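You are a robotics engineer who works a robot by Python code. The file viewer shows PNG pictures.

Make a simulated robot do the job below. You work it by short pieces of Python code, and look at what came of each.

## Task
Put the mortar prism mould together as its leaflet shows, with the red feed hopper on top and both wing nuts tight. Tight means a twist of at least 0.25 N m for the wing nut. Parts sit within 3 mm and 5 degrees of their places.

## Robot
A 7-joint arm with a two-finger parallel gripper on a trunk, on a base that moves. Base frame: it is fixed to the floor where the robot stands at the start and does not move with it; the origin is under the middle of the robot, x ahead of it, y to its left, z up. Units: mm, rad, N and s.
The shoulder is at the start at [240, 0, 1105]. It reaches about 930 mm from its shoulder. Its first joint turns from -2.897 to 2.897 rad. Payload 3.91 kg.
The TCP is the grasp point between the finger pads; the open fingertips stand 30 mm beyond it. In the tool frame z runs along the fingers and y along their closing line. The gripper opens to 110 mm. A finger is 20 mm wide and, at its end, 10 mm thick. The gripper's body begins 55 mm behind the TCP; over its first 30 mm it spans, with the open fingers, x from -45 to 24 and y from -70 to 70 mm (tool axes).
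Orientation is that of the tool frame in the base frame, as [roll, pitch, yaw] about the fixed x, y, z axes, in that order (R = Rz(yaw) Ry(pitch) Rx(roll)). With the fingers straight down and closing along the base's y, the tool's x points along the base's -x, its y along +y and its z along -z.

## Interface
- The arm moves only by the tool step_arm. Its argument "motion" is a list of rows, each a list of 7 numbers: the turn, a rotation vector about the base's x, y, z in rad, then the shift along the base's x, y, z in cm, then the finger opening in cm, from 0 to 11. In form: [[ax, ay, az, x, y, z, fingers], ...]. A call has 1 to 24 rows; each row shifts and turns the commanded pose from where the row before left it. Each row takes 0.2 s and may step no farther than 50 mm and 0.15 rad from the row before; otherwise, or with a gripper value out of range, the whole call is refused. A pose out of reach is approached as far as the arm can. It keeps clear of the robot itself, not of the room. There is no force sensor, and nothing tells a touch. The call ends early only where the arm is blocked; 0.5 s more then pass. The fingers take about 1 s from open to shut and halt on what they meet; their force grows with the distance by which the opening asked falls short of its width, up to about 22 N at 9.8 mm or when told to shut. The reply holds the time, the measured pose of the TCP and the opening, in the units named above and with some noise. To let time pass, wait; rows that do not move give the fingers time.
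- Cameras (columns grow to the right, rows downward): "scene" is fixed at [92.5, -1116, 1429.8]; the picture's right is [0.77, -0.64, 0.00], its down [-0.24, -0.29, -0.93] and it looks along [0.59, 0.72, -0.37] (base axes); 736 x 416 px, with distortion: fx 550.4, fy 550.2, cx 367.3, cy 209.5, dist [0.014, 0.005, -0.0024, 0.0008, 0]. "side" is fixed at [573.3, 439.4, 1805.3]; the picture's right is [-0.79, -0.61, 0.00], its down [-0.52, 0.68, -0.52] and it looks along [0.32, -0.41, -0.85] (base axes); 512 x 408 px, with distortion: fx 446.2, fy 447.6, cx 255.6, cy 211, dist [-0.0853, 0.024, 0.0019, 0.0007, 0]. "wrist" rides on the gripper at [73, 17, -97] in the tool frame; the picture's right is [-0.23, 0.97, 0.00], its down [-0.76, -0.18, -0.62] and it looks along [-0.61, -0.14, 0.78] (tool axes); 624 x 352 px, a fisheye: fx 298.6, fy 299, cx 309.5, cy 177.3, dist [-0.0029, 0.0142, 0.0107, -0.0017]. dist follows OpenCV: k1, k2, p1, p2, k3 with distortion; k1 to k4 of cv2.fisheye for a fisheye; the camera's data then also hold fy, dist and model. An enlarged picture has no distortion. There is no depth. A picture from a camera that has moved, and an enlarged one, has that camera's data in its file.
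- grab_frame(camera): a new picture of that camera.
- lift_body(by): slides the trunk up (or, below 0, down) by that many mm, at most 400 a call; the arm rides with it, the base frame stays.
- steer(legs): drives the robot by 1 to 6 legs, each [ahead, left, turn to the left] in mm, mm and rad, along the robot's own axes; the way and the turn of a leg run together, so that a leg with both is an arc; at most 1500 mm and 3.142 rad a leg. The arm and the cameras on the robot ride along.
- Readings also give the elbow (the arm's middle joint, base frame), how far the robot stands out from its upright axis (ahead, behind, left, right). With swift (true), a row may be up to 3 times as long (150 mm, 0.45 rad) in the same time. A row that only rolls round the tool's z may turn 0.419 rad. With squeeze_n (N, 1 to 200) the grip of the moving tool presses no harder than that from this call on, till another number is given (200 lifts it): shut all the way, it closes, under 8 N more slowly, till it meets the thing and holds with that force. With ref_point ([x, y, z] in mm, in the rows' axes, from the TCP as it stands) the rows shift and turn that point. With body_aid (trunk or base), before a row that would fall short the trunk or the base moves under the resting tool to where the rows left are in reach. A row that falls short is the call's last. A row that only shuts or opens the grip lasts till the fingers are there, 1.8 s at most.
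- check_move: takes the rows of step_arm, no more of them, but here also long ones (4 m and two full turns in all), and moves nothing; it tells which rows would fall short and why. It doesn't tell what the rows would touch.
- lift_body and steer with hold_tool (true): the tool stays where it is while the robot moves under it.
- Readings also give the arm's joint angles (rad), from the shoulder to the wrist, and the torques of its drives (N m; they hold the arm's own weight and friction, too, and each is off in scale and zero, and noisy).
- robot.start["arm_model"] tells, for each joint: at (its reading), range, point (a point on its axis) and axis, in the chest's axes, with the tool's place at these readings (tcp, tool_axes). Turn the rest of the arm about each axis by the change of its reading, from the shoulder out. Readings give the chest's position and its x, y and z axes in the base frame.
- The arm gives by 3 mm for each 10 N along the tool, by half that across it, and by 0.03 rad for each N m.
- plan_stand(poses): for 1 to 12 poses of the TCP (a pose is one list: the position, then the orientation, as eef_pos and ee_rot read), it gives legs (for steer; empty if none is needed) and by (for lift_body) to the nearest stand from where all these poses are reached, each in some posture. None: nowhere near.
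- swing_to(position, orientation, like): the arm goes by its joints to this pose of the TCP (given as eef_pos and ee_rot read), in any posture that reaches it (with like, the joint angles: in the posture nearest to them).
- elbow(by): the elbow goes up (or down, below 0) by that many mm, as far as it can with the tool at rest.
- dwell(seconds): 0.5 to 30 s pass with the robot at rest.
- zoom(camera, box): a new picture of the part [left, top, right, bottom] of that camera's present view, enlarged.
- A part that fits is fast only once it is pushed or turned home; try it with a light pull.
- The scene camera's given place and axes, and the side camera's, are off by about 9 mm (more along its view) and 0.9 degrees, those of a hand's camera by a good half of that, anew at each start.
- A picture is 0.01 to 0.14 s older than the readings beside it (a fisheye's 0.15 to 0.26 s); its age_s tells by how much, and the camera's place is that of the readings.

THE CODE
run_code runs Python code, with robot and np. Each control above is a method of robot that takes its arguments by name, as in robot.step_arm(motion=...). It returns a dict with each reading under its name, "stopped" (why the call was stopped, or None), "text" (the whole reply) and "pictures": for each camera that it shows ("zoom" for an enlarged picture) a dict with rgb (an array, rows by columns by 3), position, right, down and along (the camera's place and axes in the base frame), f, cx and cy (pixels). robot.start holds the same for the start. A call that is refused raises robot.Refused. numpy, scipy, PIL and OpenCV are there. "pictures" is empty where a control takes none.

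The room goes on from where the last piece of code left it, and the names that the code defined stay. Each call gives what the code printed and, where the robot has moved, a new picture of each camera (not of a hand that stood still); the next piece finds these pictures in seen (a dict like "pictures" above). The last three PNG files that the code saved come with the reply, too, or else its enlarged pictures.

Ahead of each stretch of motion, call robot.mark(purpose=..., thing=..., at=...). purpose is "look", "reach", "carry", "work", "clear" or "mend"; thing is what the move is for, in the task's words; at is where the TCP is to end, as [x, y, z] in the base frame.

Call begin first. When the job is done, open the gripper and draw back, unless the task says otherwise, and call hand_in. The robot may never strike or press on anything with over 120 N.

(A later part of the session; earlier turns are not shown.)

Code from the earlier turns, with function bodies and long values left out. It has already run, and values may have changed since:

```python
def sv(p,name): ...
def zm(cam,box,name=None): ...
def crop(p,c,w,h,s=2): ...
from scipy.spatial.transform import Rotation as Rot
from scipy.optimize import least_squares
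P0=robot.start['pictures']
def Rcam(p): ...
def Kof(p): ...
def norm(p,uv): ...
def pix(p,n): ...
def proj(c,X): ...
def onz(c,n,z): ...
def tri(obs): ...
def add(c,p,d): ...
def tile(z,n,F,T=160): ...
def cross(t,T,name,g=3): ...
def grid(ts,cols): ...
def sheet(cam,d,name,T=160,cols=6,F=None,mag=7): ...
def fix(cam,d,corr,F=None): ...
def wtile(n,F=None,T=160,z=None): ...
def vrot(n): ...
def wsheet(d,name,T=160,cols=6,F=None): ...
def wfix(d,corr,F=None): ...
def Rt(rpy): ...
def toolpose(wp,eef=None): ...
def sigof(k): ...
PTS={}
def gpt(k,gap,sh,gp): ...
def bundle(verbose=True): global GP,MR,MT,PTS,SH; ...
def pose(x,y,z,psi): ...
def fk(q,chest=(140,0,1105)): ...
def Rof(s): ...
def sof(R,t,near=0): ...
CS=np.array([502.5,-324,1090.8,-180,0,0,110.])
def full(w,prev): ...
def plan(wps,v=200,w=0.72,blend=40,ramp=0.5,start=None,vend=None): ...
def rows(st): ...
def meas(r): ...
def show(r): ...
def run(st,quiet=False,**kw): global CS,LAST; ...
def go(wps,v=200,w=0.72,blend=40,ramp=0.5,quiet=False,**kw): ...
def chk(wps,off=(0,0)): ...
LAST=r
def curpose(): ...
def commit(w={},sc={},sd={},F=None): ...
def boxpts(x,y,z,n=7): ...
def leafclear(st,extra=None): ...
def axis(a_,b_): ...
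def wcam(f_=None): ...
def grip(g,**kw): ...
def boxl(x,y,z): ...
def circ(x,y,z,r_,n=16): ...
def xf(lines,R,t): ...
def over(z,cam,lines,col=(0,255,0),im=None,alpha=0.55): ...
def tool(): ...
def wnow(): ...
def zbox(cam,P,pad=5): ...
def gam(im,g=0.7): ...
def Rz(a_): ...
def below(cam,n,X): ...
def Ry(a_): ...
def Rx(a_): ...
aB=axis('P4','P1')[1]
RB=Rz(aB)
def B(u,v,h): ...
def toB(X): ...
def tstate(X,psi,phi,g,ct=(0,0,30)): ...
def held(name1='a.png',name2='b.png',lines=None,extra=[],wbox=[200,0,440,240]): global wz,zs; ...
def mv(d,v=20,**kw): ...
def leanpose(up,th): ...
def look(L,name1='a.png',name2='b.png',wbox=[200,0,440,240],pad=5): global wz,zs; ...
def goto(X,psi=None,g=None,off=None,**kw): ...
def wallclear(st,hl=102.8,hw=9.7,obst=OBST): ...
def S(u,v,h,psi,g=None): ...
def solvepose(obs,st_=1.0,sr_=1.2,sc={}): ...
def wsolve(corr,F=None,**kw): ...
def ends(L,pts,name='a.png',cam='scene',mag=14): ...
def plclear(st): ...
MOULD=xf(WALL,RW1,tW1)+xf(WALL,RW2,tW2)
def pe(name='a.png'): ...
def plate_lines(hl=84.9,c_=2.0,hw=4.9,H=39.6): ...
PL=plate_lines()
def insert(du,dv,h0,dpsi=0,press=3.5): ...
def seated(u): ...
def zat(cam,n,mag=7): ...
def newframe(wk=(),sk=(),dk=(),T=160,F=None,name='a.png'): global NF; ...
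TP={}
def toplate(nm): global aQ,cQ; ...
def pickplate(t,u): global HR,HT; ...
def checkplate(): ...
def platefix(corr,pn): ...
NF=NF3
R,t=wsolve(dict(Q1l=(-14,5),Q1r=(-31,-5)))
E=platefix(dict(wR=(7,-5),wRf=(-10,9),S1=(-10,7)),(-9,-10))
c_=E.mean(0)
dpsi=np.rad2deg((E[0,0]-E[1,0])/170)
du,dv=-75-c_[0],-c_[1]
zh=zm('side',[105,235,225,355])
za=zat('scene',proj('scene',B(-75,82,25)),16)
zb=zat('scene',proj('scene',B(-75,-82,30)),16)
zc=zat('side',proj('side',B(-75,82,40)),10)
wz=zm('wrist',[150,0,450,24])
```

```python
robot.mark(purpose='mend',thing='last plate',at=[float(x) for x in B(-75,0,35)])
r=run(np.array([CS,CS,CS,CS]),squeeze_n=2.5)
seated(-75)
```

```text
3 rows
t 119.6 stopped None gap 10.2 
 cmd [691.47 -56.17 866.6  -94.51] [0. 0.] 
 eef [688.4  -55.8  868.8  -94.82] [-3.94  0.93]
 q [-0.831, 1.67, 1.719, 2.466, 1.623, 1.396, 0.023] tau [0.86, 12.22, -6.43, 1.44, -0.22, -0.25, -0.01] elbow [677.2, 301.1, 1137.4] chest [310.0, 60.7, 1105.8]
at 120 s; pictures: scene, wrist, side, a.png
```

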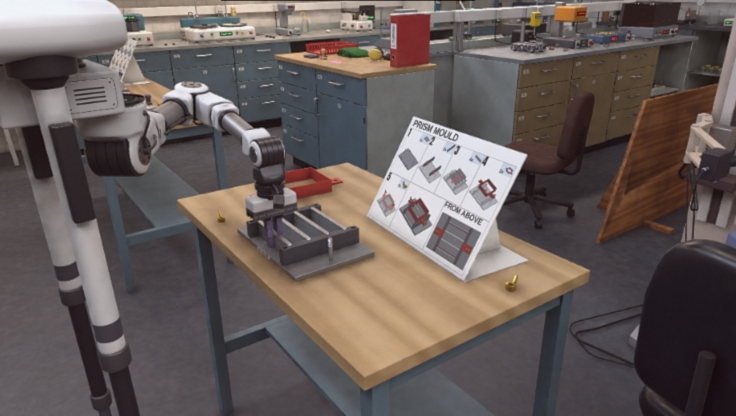

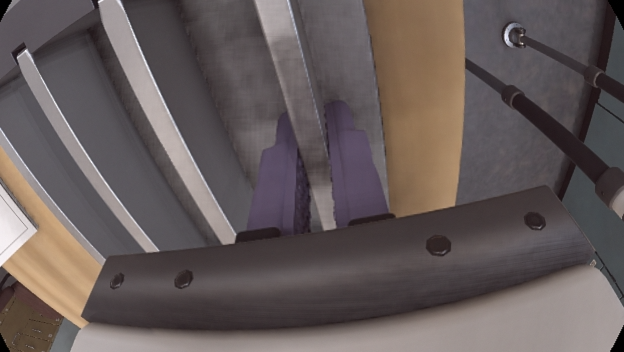

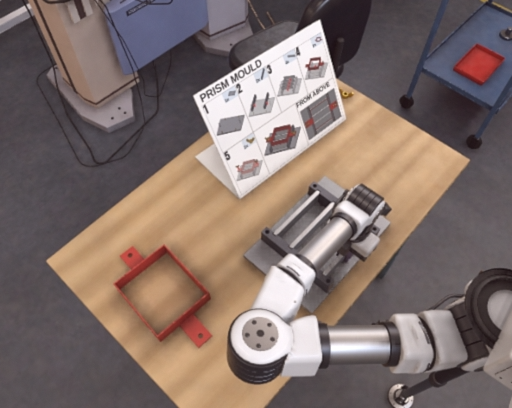

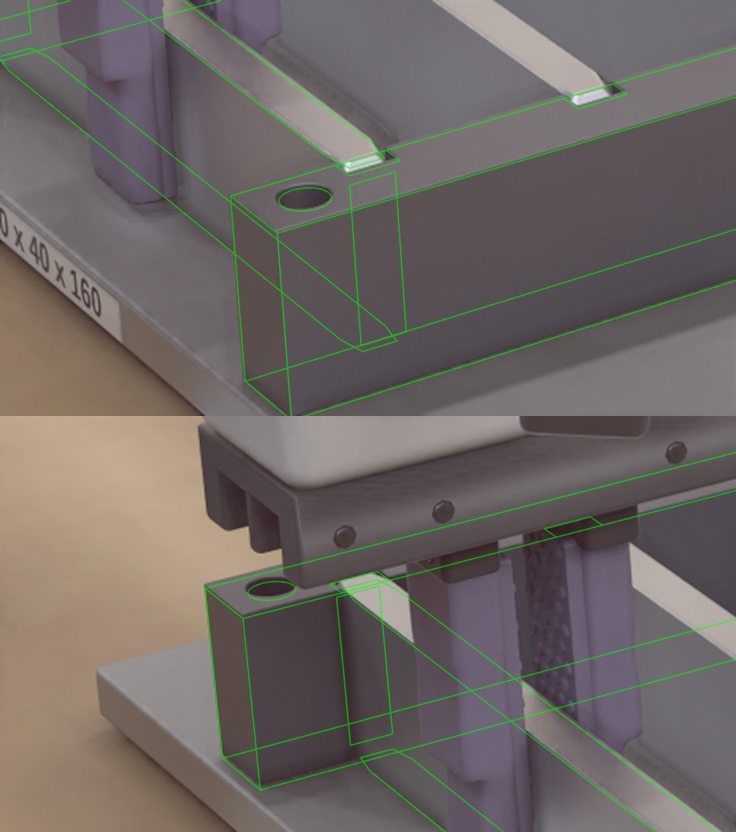

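```python
robot.mark(purpose='clear',thing='last plate',at=[690,-57,932])
r=grip(24,quiet=True,squeeze_n=200)
cH,aH=axis('Hn','Hf'); RH=Rz(aH); print(cH,aH,[(PTS[k]-cH)@RH for k in('H1','H2','H3','H4')])
gH=cH+RH@np.array([0,-71.7,0])
robot.mark(purpose='reach',thing='red feed hopper',at=[float(gH[0]),float(gH[1]),851.5])
st=plan([dict(z=932),(gH[0]+1,gH[1]-0.5,928,aH),dict(z=905)],v=[130,220,80],w=0.72,blend=[12,12,0]); print(leafclear(st))
r=run(st)
ends(sum([xf(PL,RB@Rz(90),B(u,0,39.9)) for u in(-75,-25,25,75)],[])+MOULD,[B(-50,-82,30),B(-50,82,30)],'b.png',mag=10)
newframe(['Hn','Hf','H1','H2','H3','H4','S2','B'],T=240)
```

```text
[971.47 276.52 825.09] -8.772853530633157 [array([ 83.55, -73.31,  34.23]), array([82.52, 73.5 , 34.2 ]), array([-83.65,  73.53,  34.21]), array([-83.44, -73.82,  34.2 ])]
(np.float64(155.0), array([897.19, 142.89, 928.95, -29.2 ]))
17 rows
t 124.1 stopped None gap 23.9 
 cmd [961.53 205.16 905.    -8.77] [0. 0.] 
 eef [960.2  204.9  906.2   -8.65] [0.74 0.9 ]
 q [-1.014, 1.693, 1.682, 1.524, 1.442, 1.47, -0.344] tau [1.57, 18.05, -7.43, -0.09, -0.07, -0.32, -0.04] elbow [627.2, 345.3, 1143.4] chest [309.0, 60.0, 1103.5]
at 124 s; pictures: scene, wrist, side, b.png, a.png
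```

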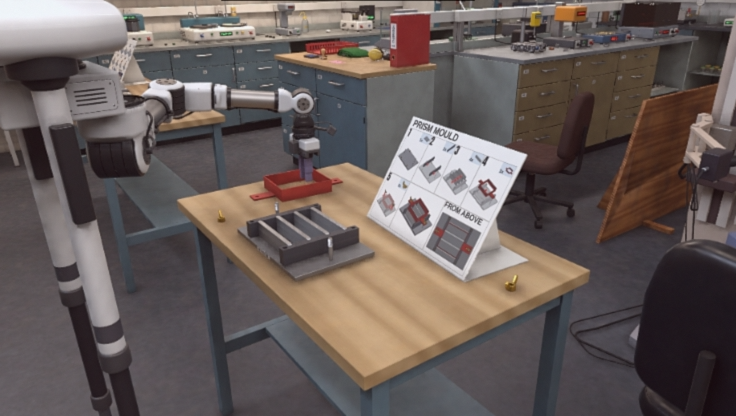

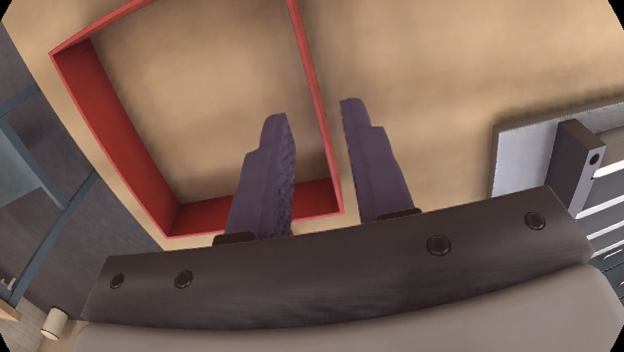

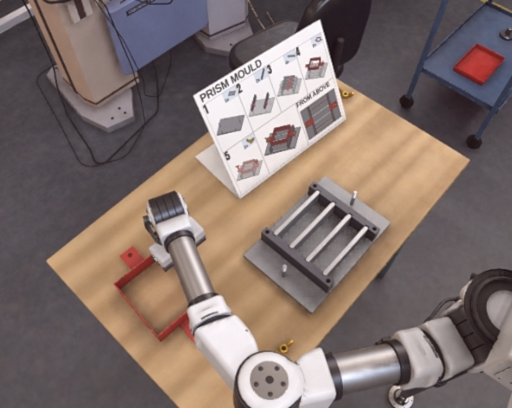

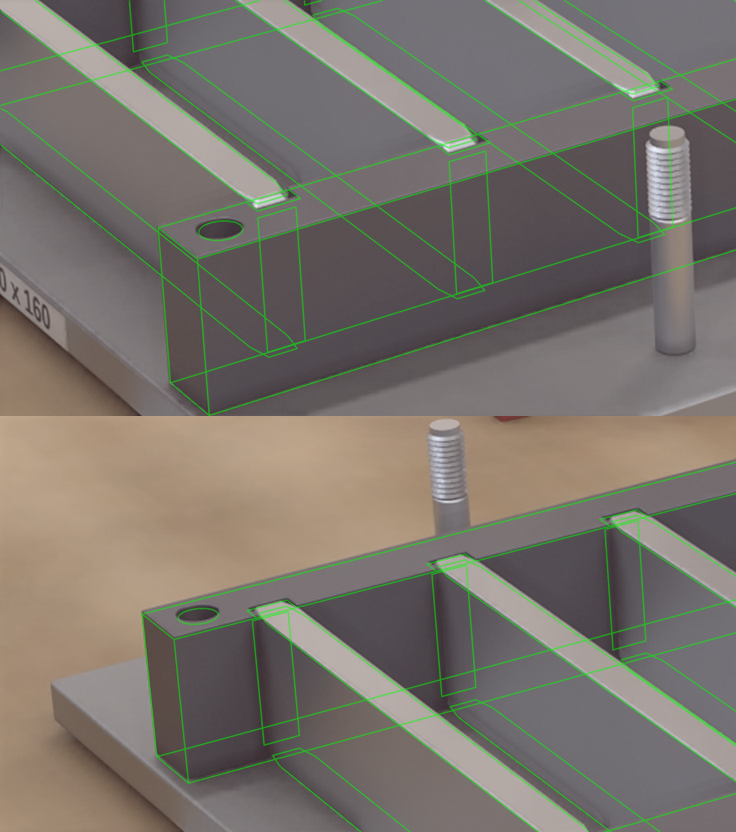

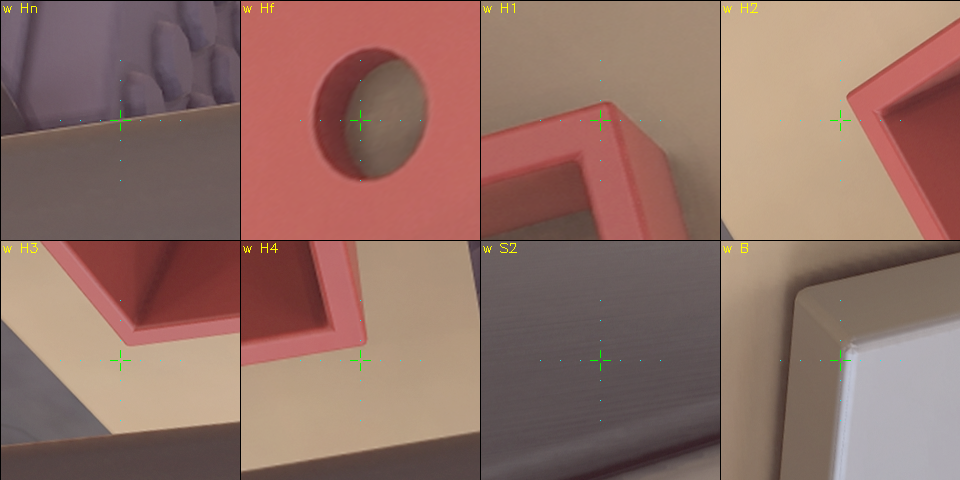

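```python
R,t=wsolve(dict(Hf=(11,-6),H1=(11,-20),H2=(6,-24),H3=(7,-14),H4=(7,-16),B=(8,-16)))
HOP=boxl((-83.4,83.4),(-73.5,73.5),(0,40))+boxl((-80.2,80.2),(-70.3,70.3),(40,40))+boxl((83.4,150),(-20,20),(0,5.8))+boxl((-150,-83.4),(-20,20),(0,5.8))+circ(134.9,0,5.8,5.8)+circ(-134.9,0,5.8,5.8)
tH=np.r_[cH[:2],819.3]
s=CS.copy(); s[:3]+=np.r_[gH[:2],852.3]-t; s[3]+=aH-sof(R,t,CS[3])[3]; s[6]=14
st=plan([s],v=80); st[1:,6]=14
r=run(st); print(r['joint torques']); r=grip(0)
HR=Rt([np.pi,0,0]).T; HT=np.array([0,-71.9,33.0])
robot.mark(purpose='carry',thing='red feed hopper',at=[float(x) for x in B(71.9,0,73)])
r=go([dict(z=CS[2]+9)],v=15)
held(lines=HOP,wbox=[20,0,420,260])
```

```text
pose corr [ 0.53 -0.83 -0.4  -0.95  1.04  0.96] cost 9.1
6 rows
t 125.6 stopped None gap 14.1 
 cmd [962.82 204.89 850.14  -8.87] [0. 0.] 
 eef [961.   205.5  850.7   -8.65] [1.04 2.88]
 q [-0.998, 1.623, 1.751, 1.51, 1.506, 1.398, -0.347] tau [1.5, 18.28, -7.44, 0.25, 0.01, -0.39, 0.01] elbow [633.9, 345.2, 1116.5] chest [309.0, 60.0, 1103.5]
[1.5, 18.28, -7.44, 0.25, 0.01, -0.39, 0.01]
1 rows
t 126.4 stopped None gap 3.0 
 cmd [962.82 204.89 850.14  -8.87] [0. 0.] 
 eef [961.   205.6  850.7   -8.82] [1.05 2.87]
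 q [-0.998, 1.623, 1.751, 1.51, 1.506, 1.398, -0.346] tau [1.35, 17.83, -7.55, 0.45, -0.15, -0.32, -0.01] elbow [633.9, 345.2, 1116.5] chest [309.0, 60.0, 1103.5]
6 rows
t 127.9 stopped None gap 3.0 
 cmd [962.82 204.89 859.14  -8.87] [0. 0.] 
 eef [961.2  205.5  857.9   -8.76] [-15.94   5.49]
 q [-1.005, 1.627, 1.737, 1.506, 1.485, 1.407, -0.335] tau [1.22, 22.59, -10.27, 0.38, 0.41, -0.08, -0.02] elbow [631.6, 345.1, 1120.9] chest [309.9, 59.4, 1104.1]
at 128 s; pictures: scene, wrist, side, a.png, b.png
```

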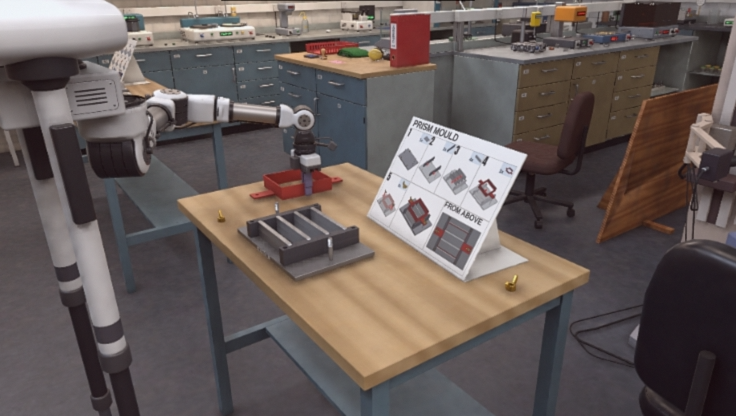

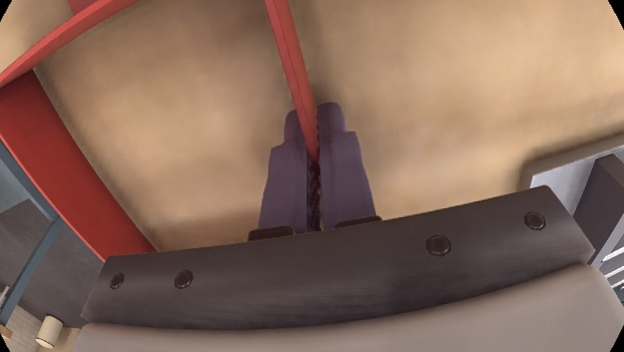

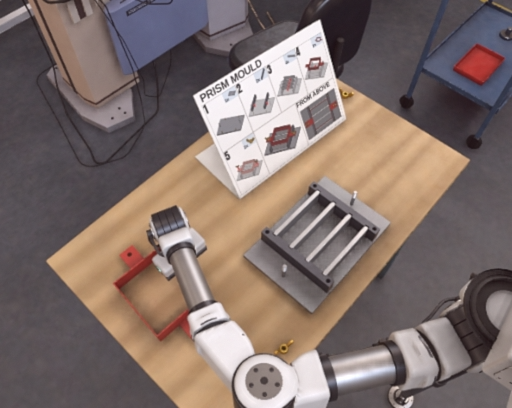

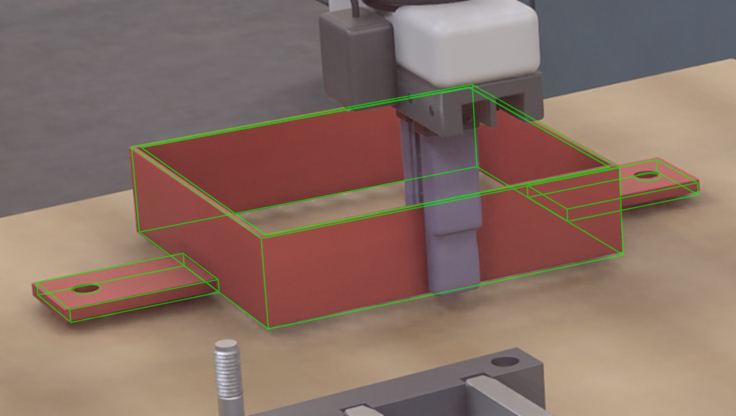

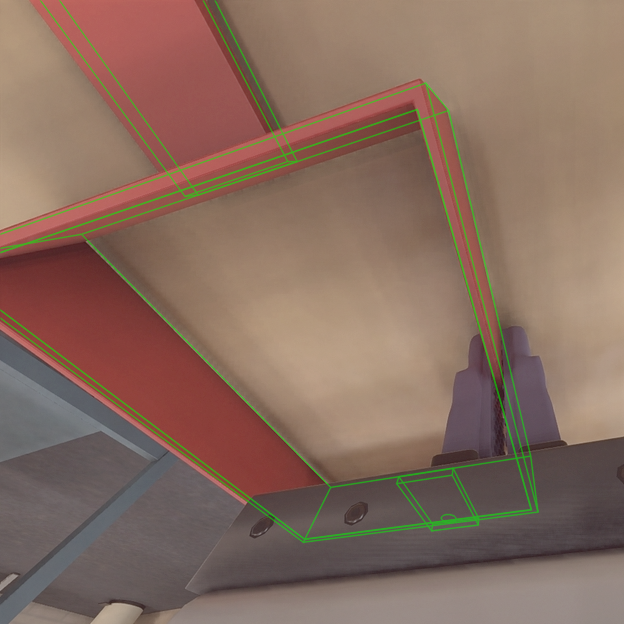

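```python
HT=np.array([0.3,-71.9,32.0])
def hstate(X,psi,comp=0.017):
    """commanded state for the hopper's bottom centre at X"""
    s=np.r_[0,0,0,psi,0,0,0.]; s[:3]=np.array(X)-Rof(s)@HT; s[4:6]=comp*np.array([np.cos(np.deg2rad(psi)),np.sin(np.deg2rad(psi))]); return s
HP=np.vstack([np.linspace(a_,b_,25) for a_,b_ in boxl((-83.4,83.4),(-73.5,73.5),(0,0))+boxl((83.4,150),(-20,20),(0,0))+boxl((-150,-83.4),(-20,20),(0,0))])
def hclear(st):
    out=[]
    for s in st:
        s=s.copy(); s[4:6]=0; q=toB((HP@HR.T+HT)@Rof(s).T+s[:3]); d=[]
        for v in(-135,135): d.append(np.maximum(np.hypot(q[:,0],q[:,1]-v)-5,q[:,2]-55.5).min())
        d.append(np.maximum(np.maximum(abs(q[:,0])-103,abs(q[:,1])-100),q[:,2]-40).min())
        d.append(np.maximum(np.maximum(abs(q[:,0])-106,abs(q[:,1])-160),q[:,2]).min())
        out.append(min(d))
    return np.array(out)
aT=aB+90
st1=plan([hstate((962,255,850),4),hstate((930,195,878),28),hstate((885,125,897),52)],v=62,w=0.29,blend=25,ramp=0.7)
st2=plan([hstate((825,30,897.5),72),hstate(B(0.8,-0.6,63),aT)],v=64,w=0.29,blend=30,ramp=0.7,start=st1[-1])
print(len(st1),len(st2),hclear(st1),hclear(st2),leafclear(np.vstack([st1,st2]),HP@HR.T+HT))
print(robot.check_move(motion=rows(np.vstack([st1,st2[1:]])[::3]))['text'])
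r=run(st1)
held(lines=HOP,wbox=[20,0,420,260])
```

```text
23 19 [117.69 117.76 116.46 114.09 104.02  93.33  82.39  71.22  59.85  48.29  36.75  37.05  40.56  39.65  28.71  19.53   8.97  -0.27   6.58  16.51  22.21
  22.42  20.3 ] [20.3  17.55  9.46  8.29  8.36  8.43  8.51  8.57  8.58 10.69 16.26 17.63  8.18  8.02  7.86  7.7   7.59  8.75  9.42] (np.float64(106.6), array([925.88,  56.87, 929.16,  58.47]))
every row is in reach
22 rows
t 133.2 stopped None gap 3.0 
 cmd [941.47  80.5  929.    52.  ] [10.47 13.4 ] 
 eef [941.6   80.6  929.8   51.97] [12.07 15.43]
 q [-0.869, 1.756, 1.665, 1.676, 1.395, 1.478, -1.695] tau [1.29, 19.45, -9.99, -1.02, -0.12, 0.34, 0.02] elbow [663.2, 309.2, 1171.0] chest [309.6, 59.5, 1106.0]
at 133 s; pictures: scene, wrist, side, a.png, b.png
```

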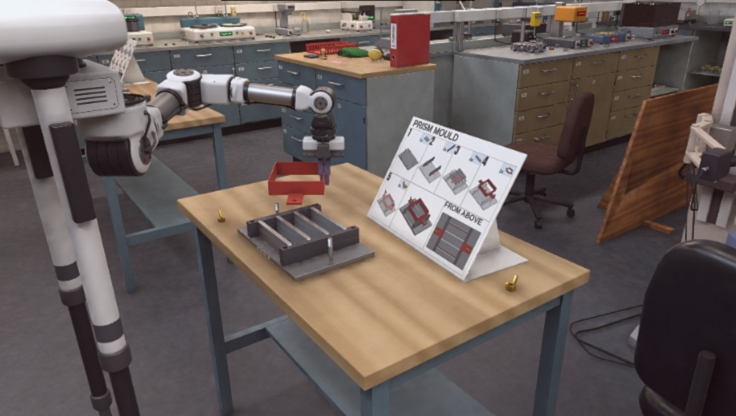

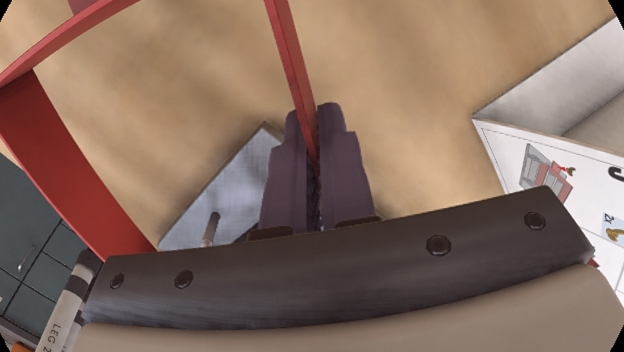

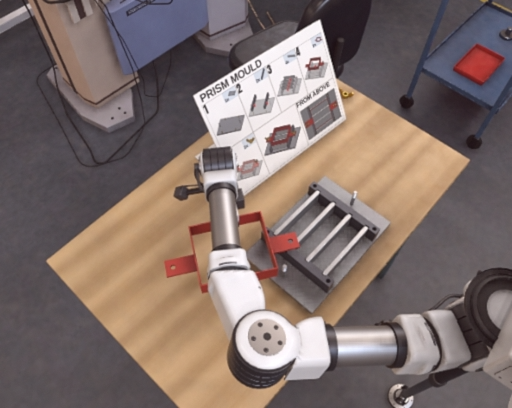

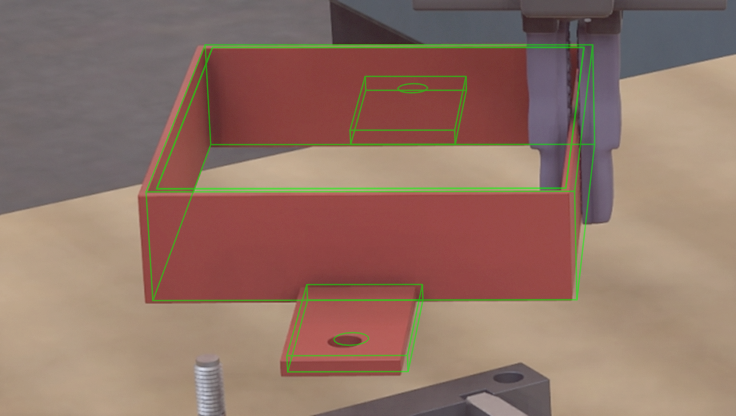

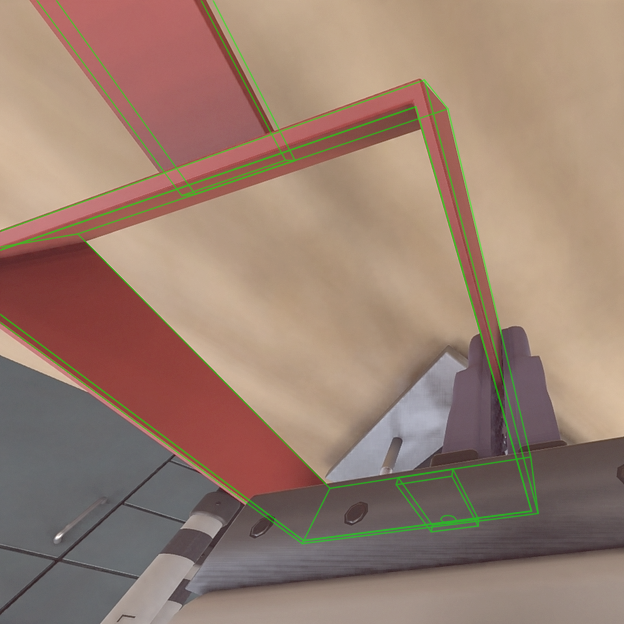

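```python
sheet('scene',{k:proj('scene',PTS[k]) for k in('S1','S2','A','C','D')},'c.png')
st2=plan([hstate((825,30,897.5),72,0.007),hstate(B(0.8,-0.6,62),aT,0.005)],v=64,w=0.29,blend=30,ramp=0.7)
fine=np.array([a_+(b_-a_)*u for a_,b_ in zip(st2[:-1],st2[1:]) for u in(0,.25,.5,.75)])
print(hclear(fine).min()); assert hclear(fine).min()>5.5
r=run(st2)
R,t=tool(); L=xf(HOP,R@HR,t+R@HT)
STUD=circ(*PTS['S1'],4)+circ(*PTS['S2'],4)
za=zat('scene',proj('scene',PTS['S1']),14); zb=zat('side',proj('side',PTS['S1']),12); zc=zat('side',proj('side',PTS['S2']),12)
sv(over(za,'scene',L+STUD,im=gam(za['rgb'])),'a.png'); sv(np.hstack([over(z,'side',L+STUD,im=gam(z['rgb'])) for z in(zb,zc)]),'b.png')
print(toB(np.array([t+R@(HT+HR@np.array([x,0,0])) for x in(-134.9,134.9)])),toB(PTS['S1']),toB(PTS['S2']))
```

```text
6.60408682823072
18 rows
t 137.1 stopped None gap 3.0 
 cmd [837.61 -69.42 927.3   85.26] [0.41 4.98] 
 eef [834.6  -68.9  928.1   84.86] [7.74 7.93]
 q [-0.703, 1.847, 1.676, 2.007, 1.356, 1.372, -2.747] tau [1.59, 15.64, -9.49, -1.22, -0.64, -0.02, 0.03] elbow [695.2, 261.0, 1201.8] chest [309.5, 59.4, 1106.0]
[[  -3.47 -134.5    62.48]
 [  -1.56  135.29   64.37]] [  -0.12 -134.95   55.45] [  0.09 134.83  55.43]
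at 137 s; pictures: scene, wrist, side, c.png, a.png, b.png
```

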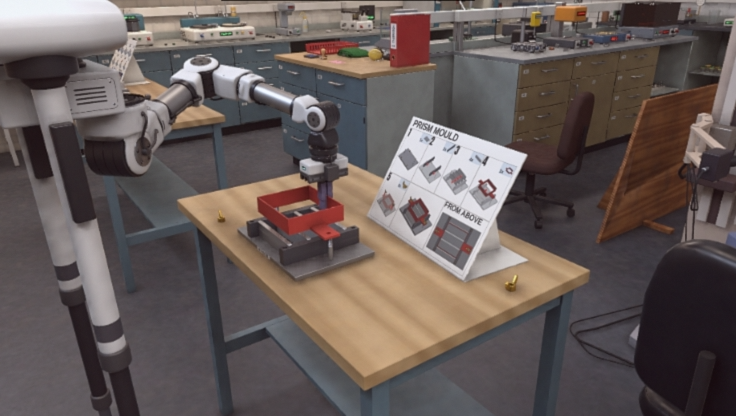

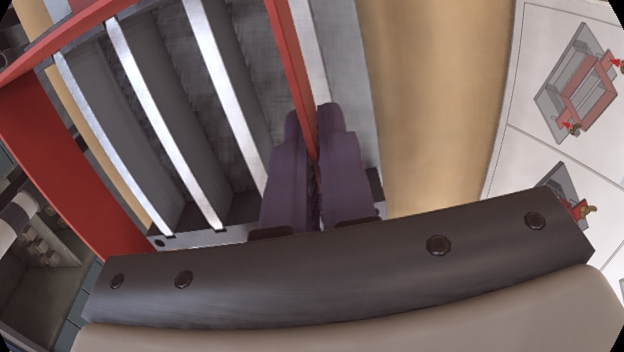

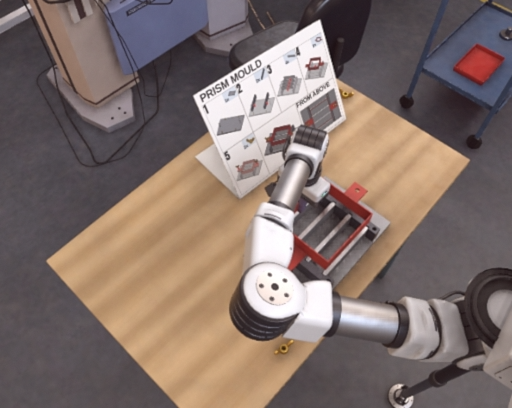

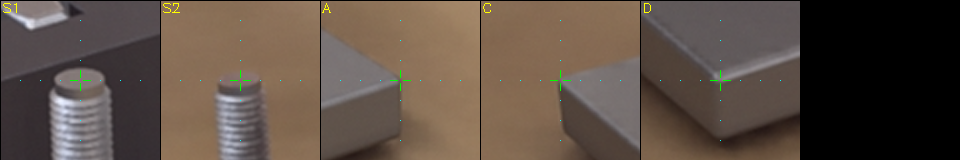

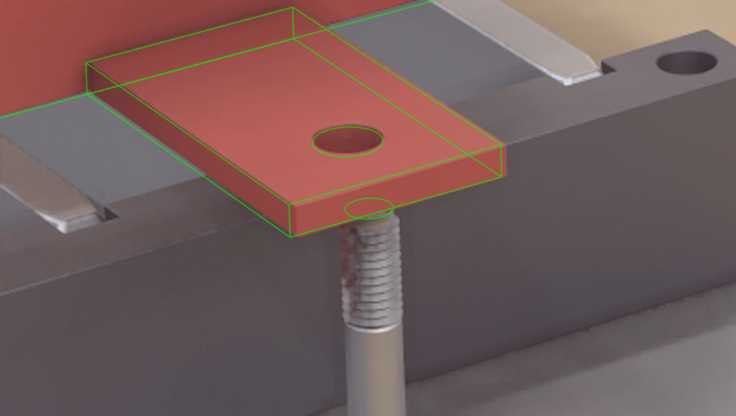

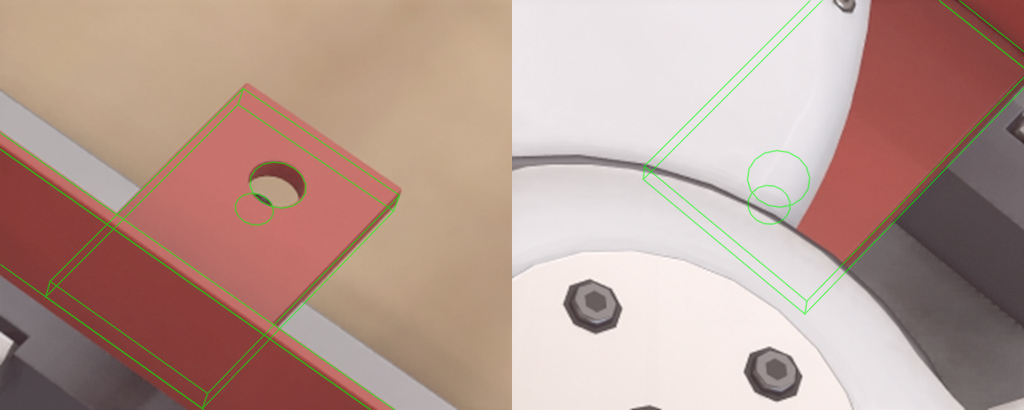

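```python
TP.update(hL=HT+HR@np.array([134.9,0,5.8]),hR=HT+HR@np.array([-134.9,0,5.8]))
for i,(x,y) in enumerate(((83.4,-73.5),(83.4,73.5),(-83.4,73.5),(-83.4,-73.5))): TP[f'k{i}']=HT+HR@np.array([x,y,40])
R,t=tool(); print({k:pix(P0['wrist'],proj(wnow(),t+R@v)) for k,v in TP.items()})
newframe(['hL','k0','k1','wR','wLf'],['hR','k1','k2','k3'],['hR','k1','k2'],T=240)
wz=zm('wrist',[0,0,330,24]); sv(over(wz,wnow(),L+STUD+MOULD,im=gam(wz['rgb'])),'b.png')
```

```text
{'pn': array([254.17, -64.62]), 'hL': array([ 72.51, -95.42]), 'hR': array([265.9, 290.2]), 'k0': array([256.07, -70.81]), 'k1': array([-23.83,  95.93]), 'k2': array([145.55, 298.68]), 'k3': array([352.14, 284.93])}
out k1
at 137 s; pictures: a.png, b.png
```

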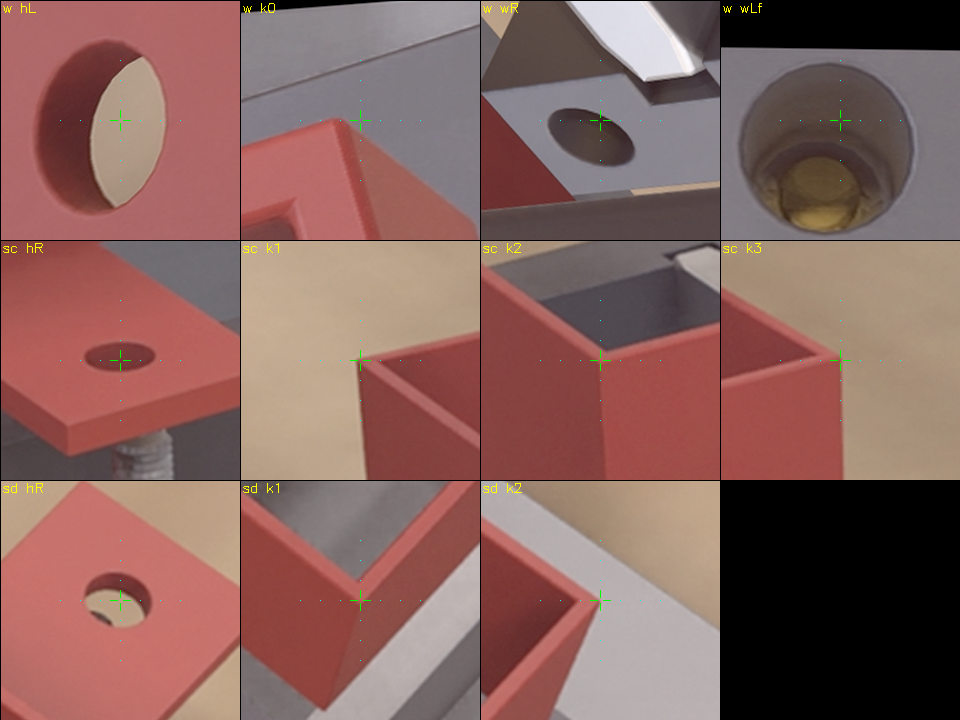

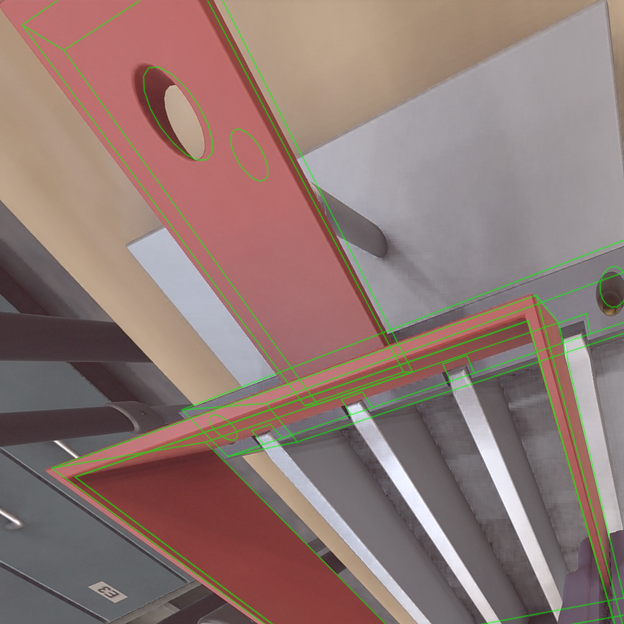

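```python
def solveheld(w,sc,sd,prior=(3,0.7)):
    d={k:NF['wrist'][k] for k in w}; wfix(d,w)
    e={k:NF['scene'][k] for k in sc}; fix('scene',e,sc)
    f_={k:NF['side'][k] for k in sd}; fix('side',f_,sd)
    R0,t0=tool()
    def un(x): return Rot.from_rotvec(x[:3]/1000).as_matrix()@R0,t0+x[3:6],Rot.from_rotvec(x[6:9]/1000).as_matrix(),x[9:12]
    def res(x):
        R,t,Rh,th=un(x); r=[x[:3]/1.5,x[3:6]/1.0,x[6:9]/prior[0],x[9:12]/prior[1]]
        X=lambda k: PTS[k] if k in PTS else t+R@(Rh@TP[k]+th)
        for k,n in d.items():
            q=(X(k)-(t+R@MT))@(R@MR); D=np.linalg.norm(q); v=np.r_[n,1]; r.append((q/D-v/np.linalg.norm(v))*D/((0.1+D*0.0007)*(2 if k[0]=='w' or k[0]=='k' else 1)))
        for c_,o in(('scene',e),('side',f_)):
            for k,n in o.items(): r.append((proj(c_,X(k))-n)*1250/(0.5 if k[0]=='k' else 0.25))
        return np.concatenate(r)
    s=least_squares(res,np.zeros(12)); print(s.x,s.cost); R,t,Rh,th=un(s.x)
    return {k:toB(t+R@(Rh@v+th)) for k,v in TP.items()},(R,t,Rh,th)
TP.pop('pn')
E,_=solveheld(dict(hL=(-19,7),k0=(-20,-3),wR=(-9,17),wLf=(-12,28)),dict(hR=(0,-3),k1=(-3,0),k2=(1,-1),k3=(1,-1)),dict(hR=(-2,0),k1=(0,1),k2=(0,0)))
for k,v in E.items(): print(k,v)
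```

```text
[ 0.55 -1.22  0.56  0.79  0.7  -0.76  1.36 -0.39 -1.24 -0.14 -0.7  -0.96] 8.780629601769963
hL [ -1.72 135.74  70.42]
hR [  -3.13 -134.05   68.46]
k0 [ 71.81  83.61 103.6 ]
k1 [-75.19  84.37 104.89]
k2 [-76.06 -82.43 103.68]
k3 [ 70.93 -83.19 102.39]
at 137 s; pictures: none, as the robot has not moved
```

```python
def rigid(dB,rotB,aboutB):
    """new commanded state after a small rigid move given in the mould's frame"""
    Rd=Rot.from_rotvec(RB@np.array(rotB)).as_matrix(); c_=B(*aboutB)
    s=sof(Rd@Rof(CS),c_+Rd@(CS[:3]-c_)+RB@np.array(dB),CS[3]); return np.r_[s,CS[6]]
s=rigid((2.4,-0.9,-5),(-0.0073,-0.007,0.00445),(-2.4,0.85,63.6)); print(s-CS)
r=go([s],v=10,ramp=0.3)
newframe(['hL','k0','wR','wLf'],['hR','k1','k2','k3'],['hR','k1','k2'],T=240)
```

```text
[ 2.16 -0.52 -4.46  0.25 -0.01 -0.01  0.  ]
4 rows
t 138.2 stopped None gap 3.0 
 cmd [839.77 -69.94 922.84  85.51] [-7.45 -1.41] 
 eef [838.1  -68.5  924.2   85.31] [-4.85  2.  ]
 q [-0.702, 1.838, 1.681, 2.0, 1.367, 1.358, -2.751] tau [1.58, 15.57, -9.27, -1.41, -0.51, -0.08, -0.04] elbow [697.9, 257.6, 1196.1] chest [309.5, 59.3, 1106.0]
at 138 s; pictures: scene, wrist, side, a.png
```

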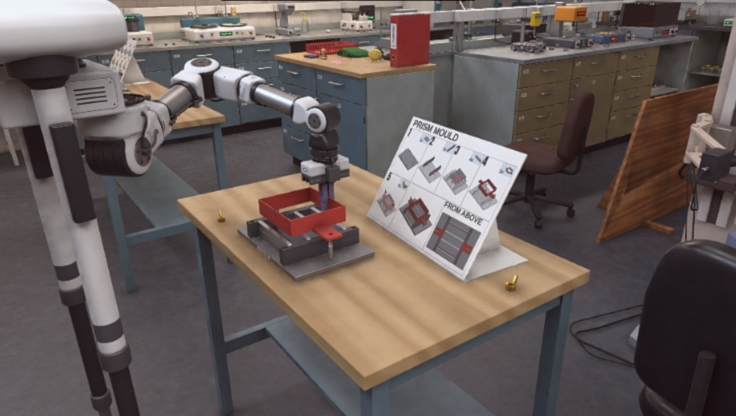

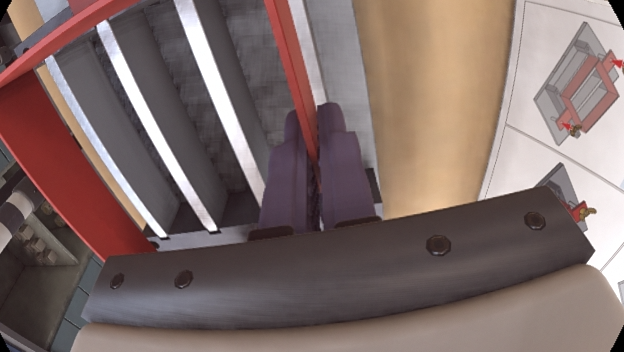

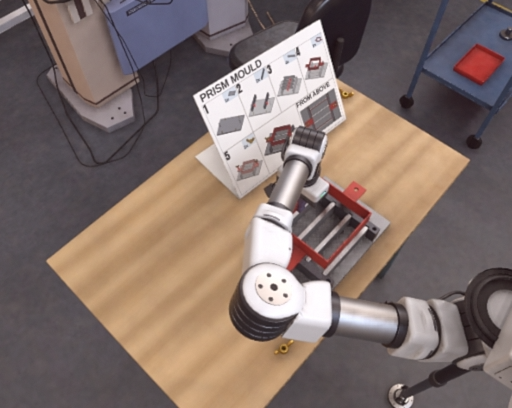

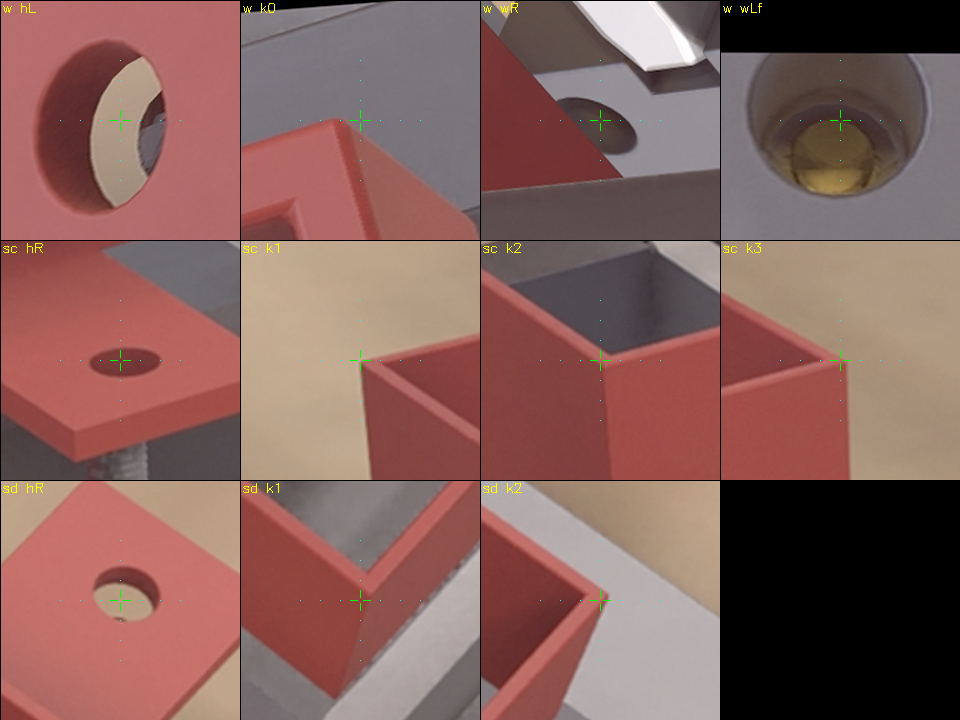

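```python
E,_=solveheld(dict(hL=(-19,7),k0=(-20,-3),wR=(-6,6),wLf=(-2,-12)),dict(hR=(5,2),k1=(0,1),k2=(6,3),k3=(6,2)),dict(hR=(6,-6),k1=(9,-5),k2=(10,-4)))
for k,v in E.items(): print(k,v)
```

```text
[ 0.22 -0.66  0.09 -0.13 -1.06 -0.79  0.63  0.57 -2.49 -0.2  -0.36 -1.1 ] 7.072790563884191
hL [  0.29 133.64  64.56]
hR [   1.23 -136.16   65.68]
k0 [74.02 82.54 98.86]
k1 [-72.98  82.02  99.09]
k2 [-72.39 -84.78  99.78]
k3 [ 74.6  -84.26  99.55]
at 138 s; pictures: none, as the robot has not moved
```

```python
s1=rigid((-0.7,1.0,-2.2),(0.003,0,-0.0035),(0.75,-1.2,59.3)); s2=s1.copy(); s2[2]-=6.0
r=go([s1,s2],v=[5,8],blend=0.8,ramp=0.3)
newframe(['hL','k0'],['hR','k1','k2','k3'],['hR','k1','k2'],T=240)
```

```text
8 rows
t 139.9 stopped None gap 3.0 
 cmd [839.13 -69.23 914.64  85.31] [-4.46 -1.63] 
 eef [835.8  -68.2  916.    85.31] [-4.85  2.  ]
 q [-0.703, 1.829, 1.696, 2.007, 1.381, 1.346, -2.754] tau [1.4, 15.51, -9.35, -0.72, -0.51, -0.14, -0.02] elbow [700.9, 258.5, 1192.7] chest [309.5, 59.4, 1106.0]
at 140 s; pictures: scene, wrist, side, a.png
```

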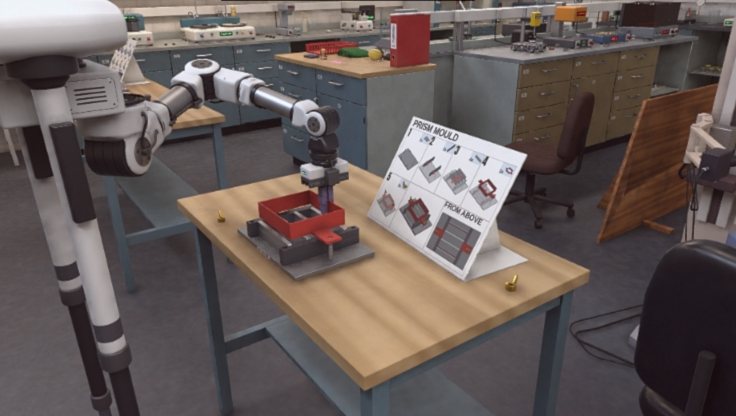

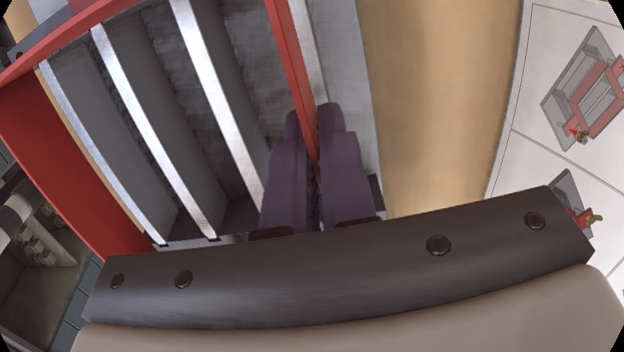

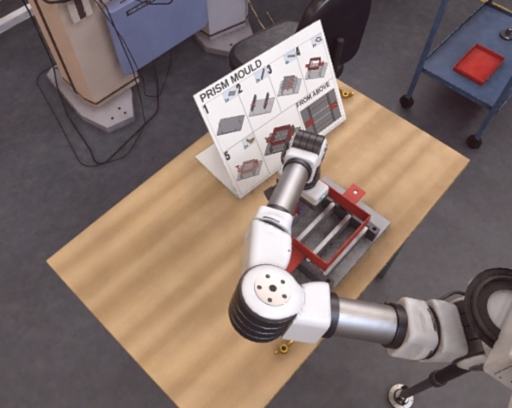

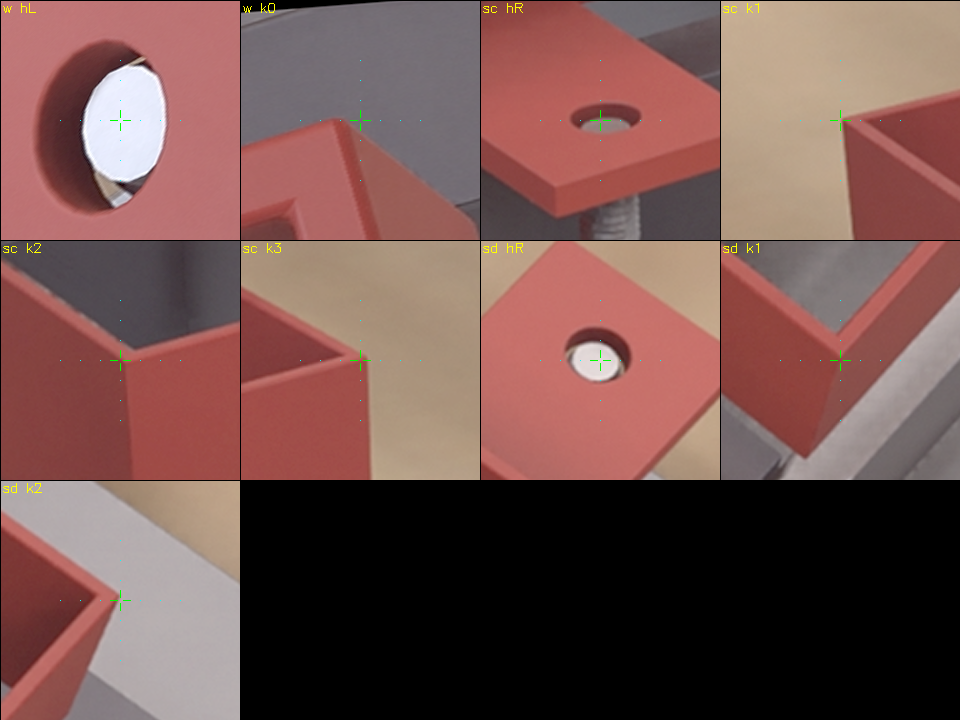

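```python
r=mv([0,0,-14.5],v=14,ramp=0.3)
HOPB=xf(HOP,RB@Rz(90),B(0,0,40.1))
ends(HOPB,[B(0,-110,50),B(-70,0,55)],'a.png',mag=8)
wz=zm('wrist',[0,0,330,24]); sv(gam(wz['rgb']),'b.png')
```

```text
7 rows
t 141.4 stopped None gap 3.0 
 cmd [839.13 -69.23 900.14  85.31] [-4.46 -1.63] 
 eef [837.4  -68.6  905.5   85.31] [-3.69  3.91]
 q [-0.696, 1.817, 1.719, 2.004, 1.401, 1.333, -2.758] tau [1.33, 13.27, -5.64, -0.44, -0.5, 0.02, 0.04] elbow [700.5, 256.1, 1188.8] chest [308.9, 60.5, 1106.5]
at 141 s; pictures: scene, wrist, side, a.png, b.png
```

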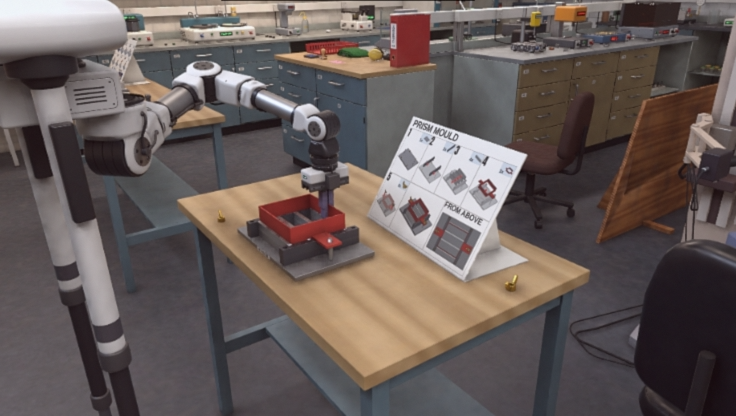

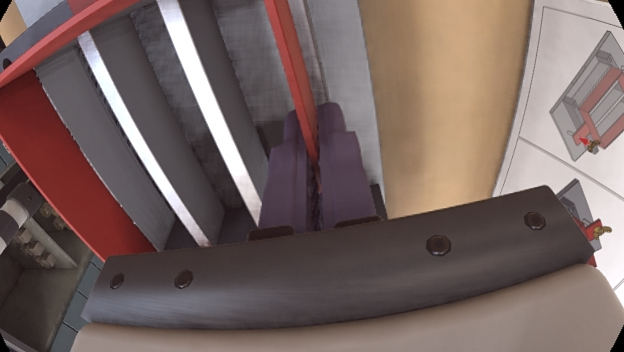

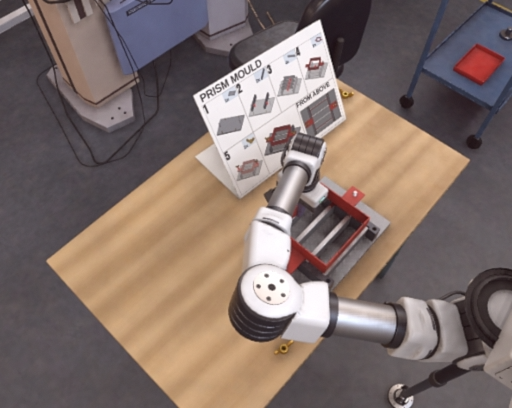

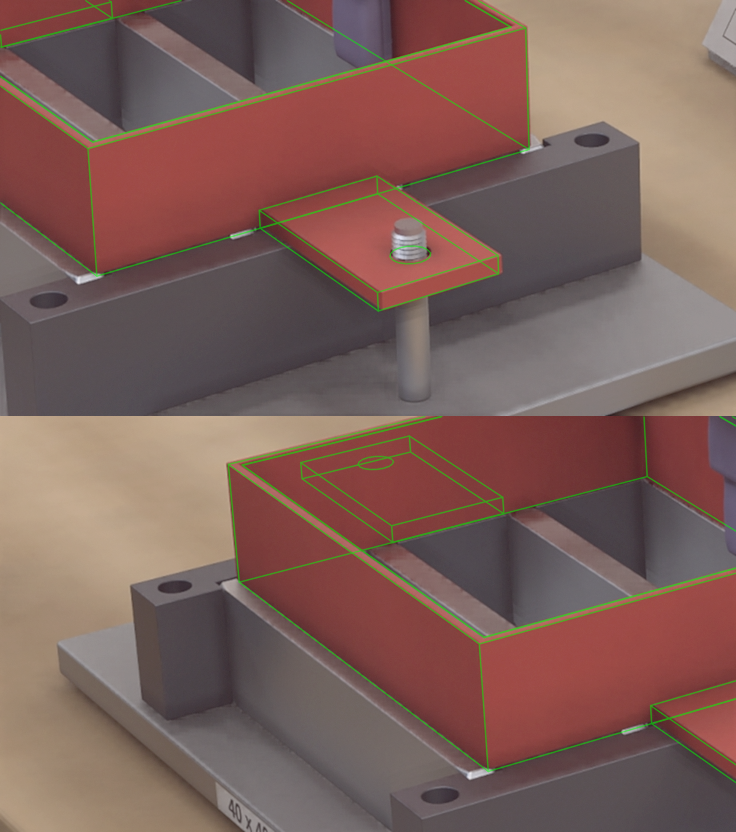

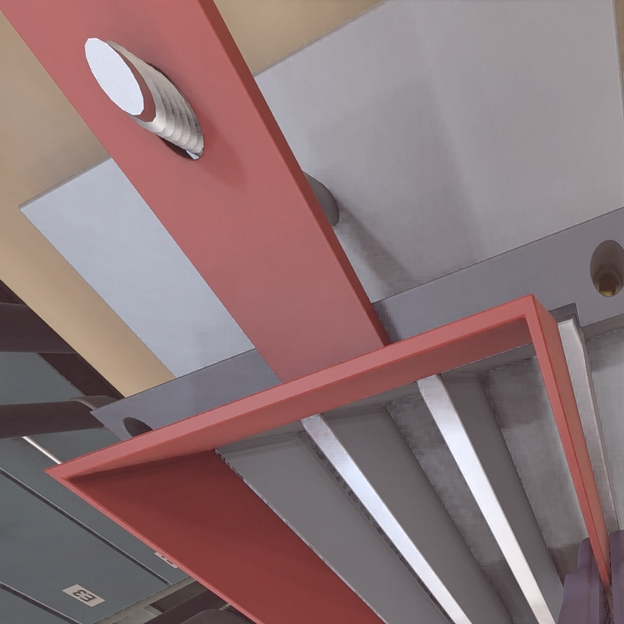

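```python
robot.mark(purpose='clear',thing='red feed hopper',at=[838,-69,955])
r=grip(15,quiet=True)
_,aN=axis('N1a','N1b'); cN=PTS['N1'].copy(); print(cN,aN)
robot.mark(purpose='reach',thing='first wing nut',at=[float(cN[0]),float(cN[1]),851])
st=plan([np.r_[CS[:2],956,CS[3],0,0,15],(715,130,953,aN+3),(cN[0]+1.2,cN[1]-0.6,915,aN),dict(z=882)],v=[120,210,170,80],blend=[10,35,20,0])
st[9:,6]=34
print([ (np.round(toB(s[:3])).tolist()) for s in st])
r=run(st)
newframe(['N1','N1a','N1b'],['N1','N1a','N1b'],[],T=320)
wz=zm('wrist',[240,60,400,220]); sv(gam(wz['rgb']),'b.png')
```

```text
[676.6  207.05 831.33] 71.50609996267107
[[74.0, -1.0, 67.0], [74.0, -1.0, 72.0], [74.0, -1.0, 86.0], [74.0, -1.0, 108.0], [61.0, 17.0, 122.0], [37.0, 50.0, 122.0], [12.0, 82.0, 121.0], [-12.0, 115.0, 121.0], [-37.0, 148.0, 120.0], [-60.0, 180.0, 118.0], [-79.0, 209.0, 108.0], [-94.0, 236.0, 95.0], [-107.0, 257.0, 79.0], [-109.0, 261.0, 61.0], [-109.0, 261.0, 52.0], [-109.0, 261.0, 49.0]]
15 rows
t 146.3 stopped None gap 33.7 
 cmd [677.8  206.45 882.    71.51] [0. 0.] 
 eef [674.8  206.9  884.    71.68] [1.76 2.15]
 q [-1.723, 1.747, 1.681, 2.466, 1.543, 1.365, -1.983] tau [1.67, 11.42, -5.39, 0.43, -0.04, -0.26, -0.03] elbow [388.0, 413.3, 1158.3] chest [309.9, 60.1, 1102.7]
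at 146 s; pictures: scene, wrist, side, a.png, b.png
```

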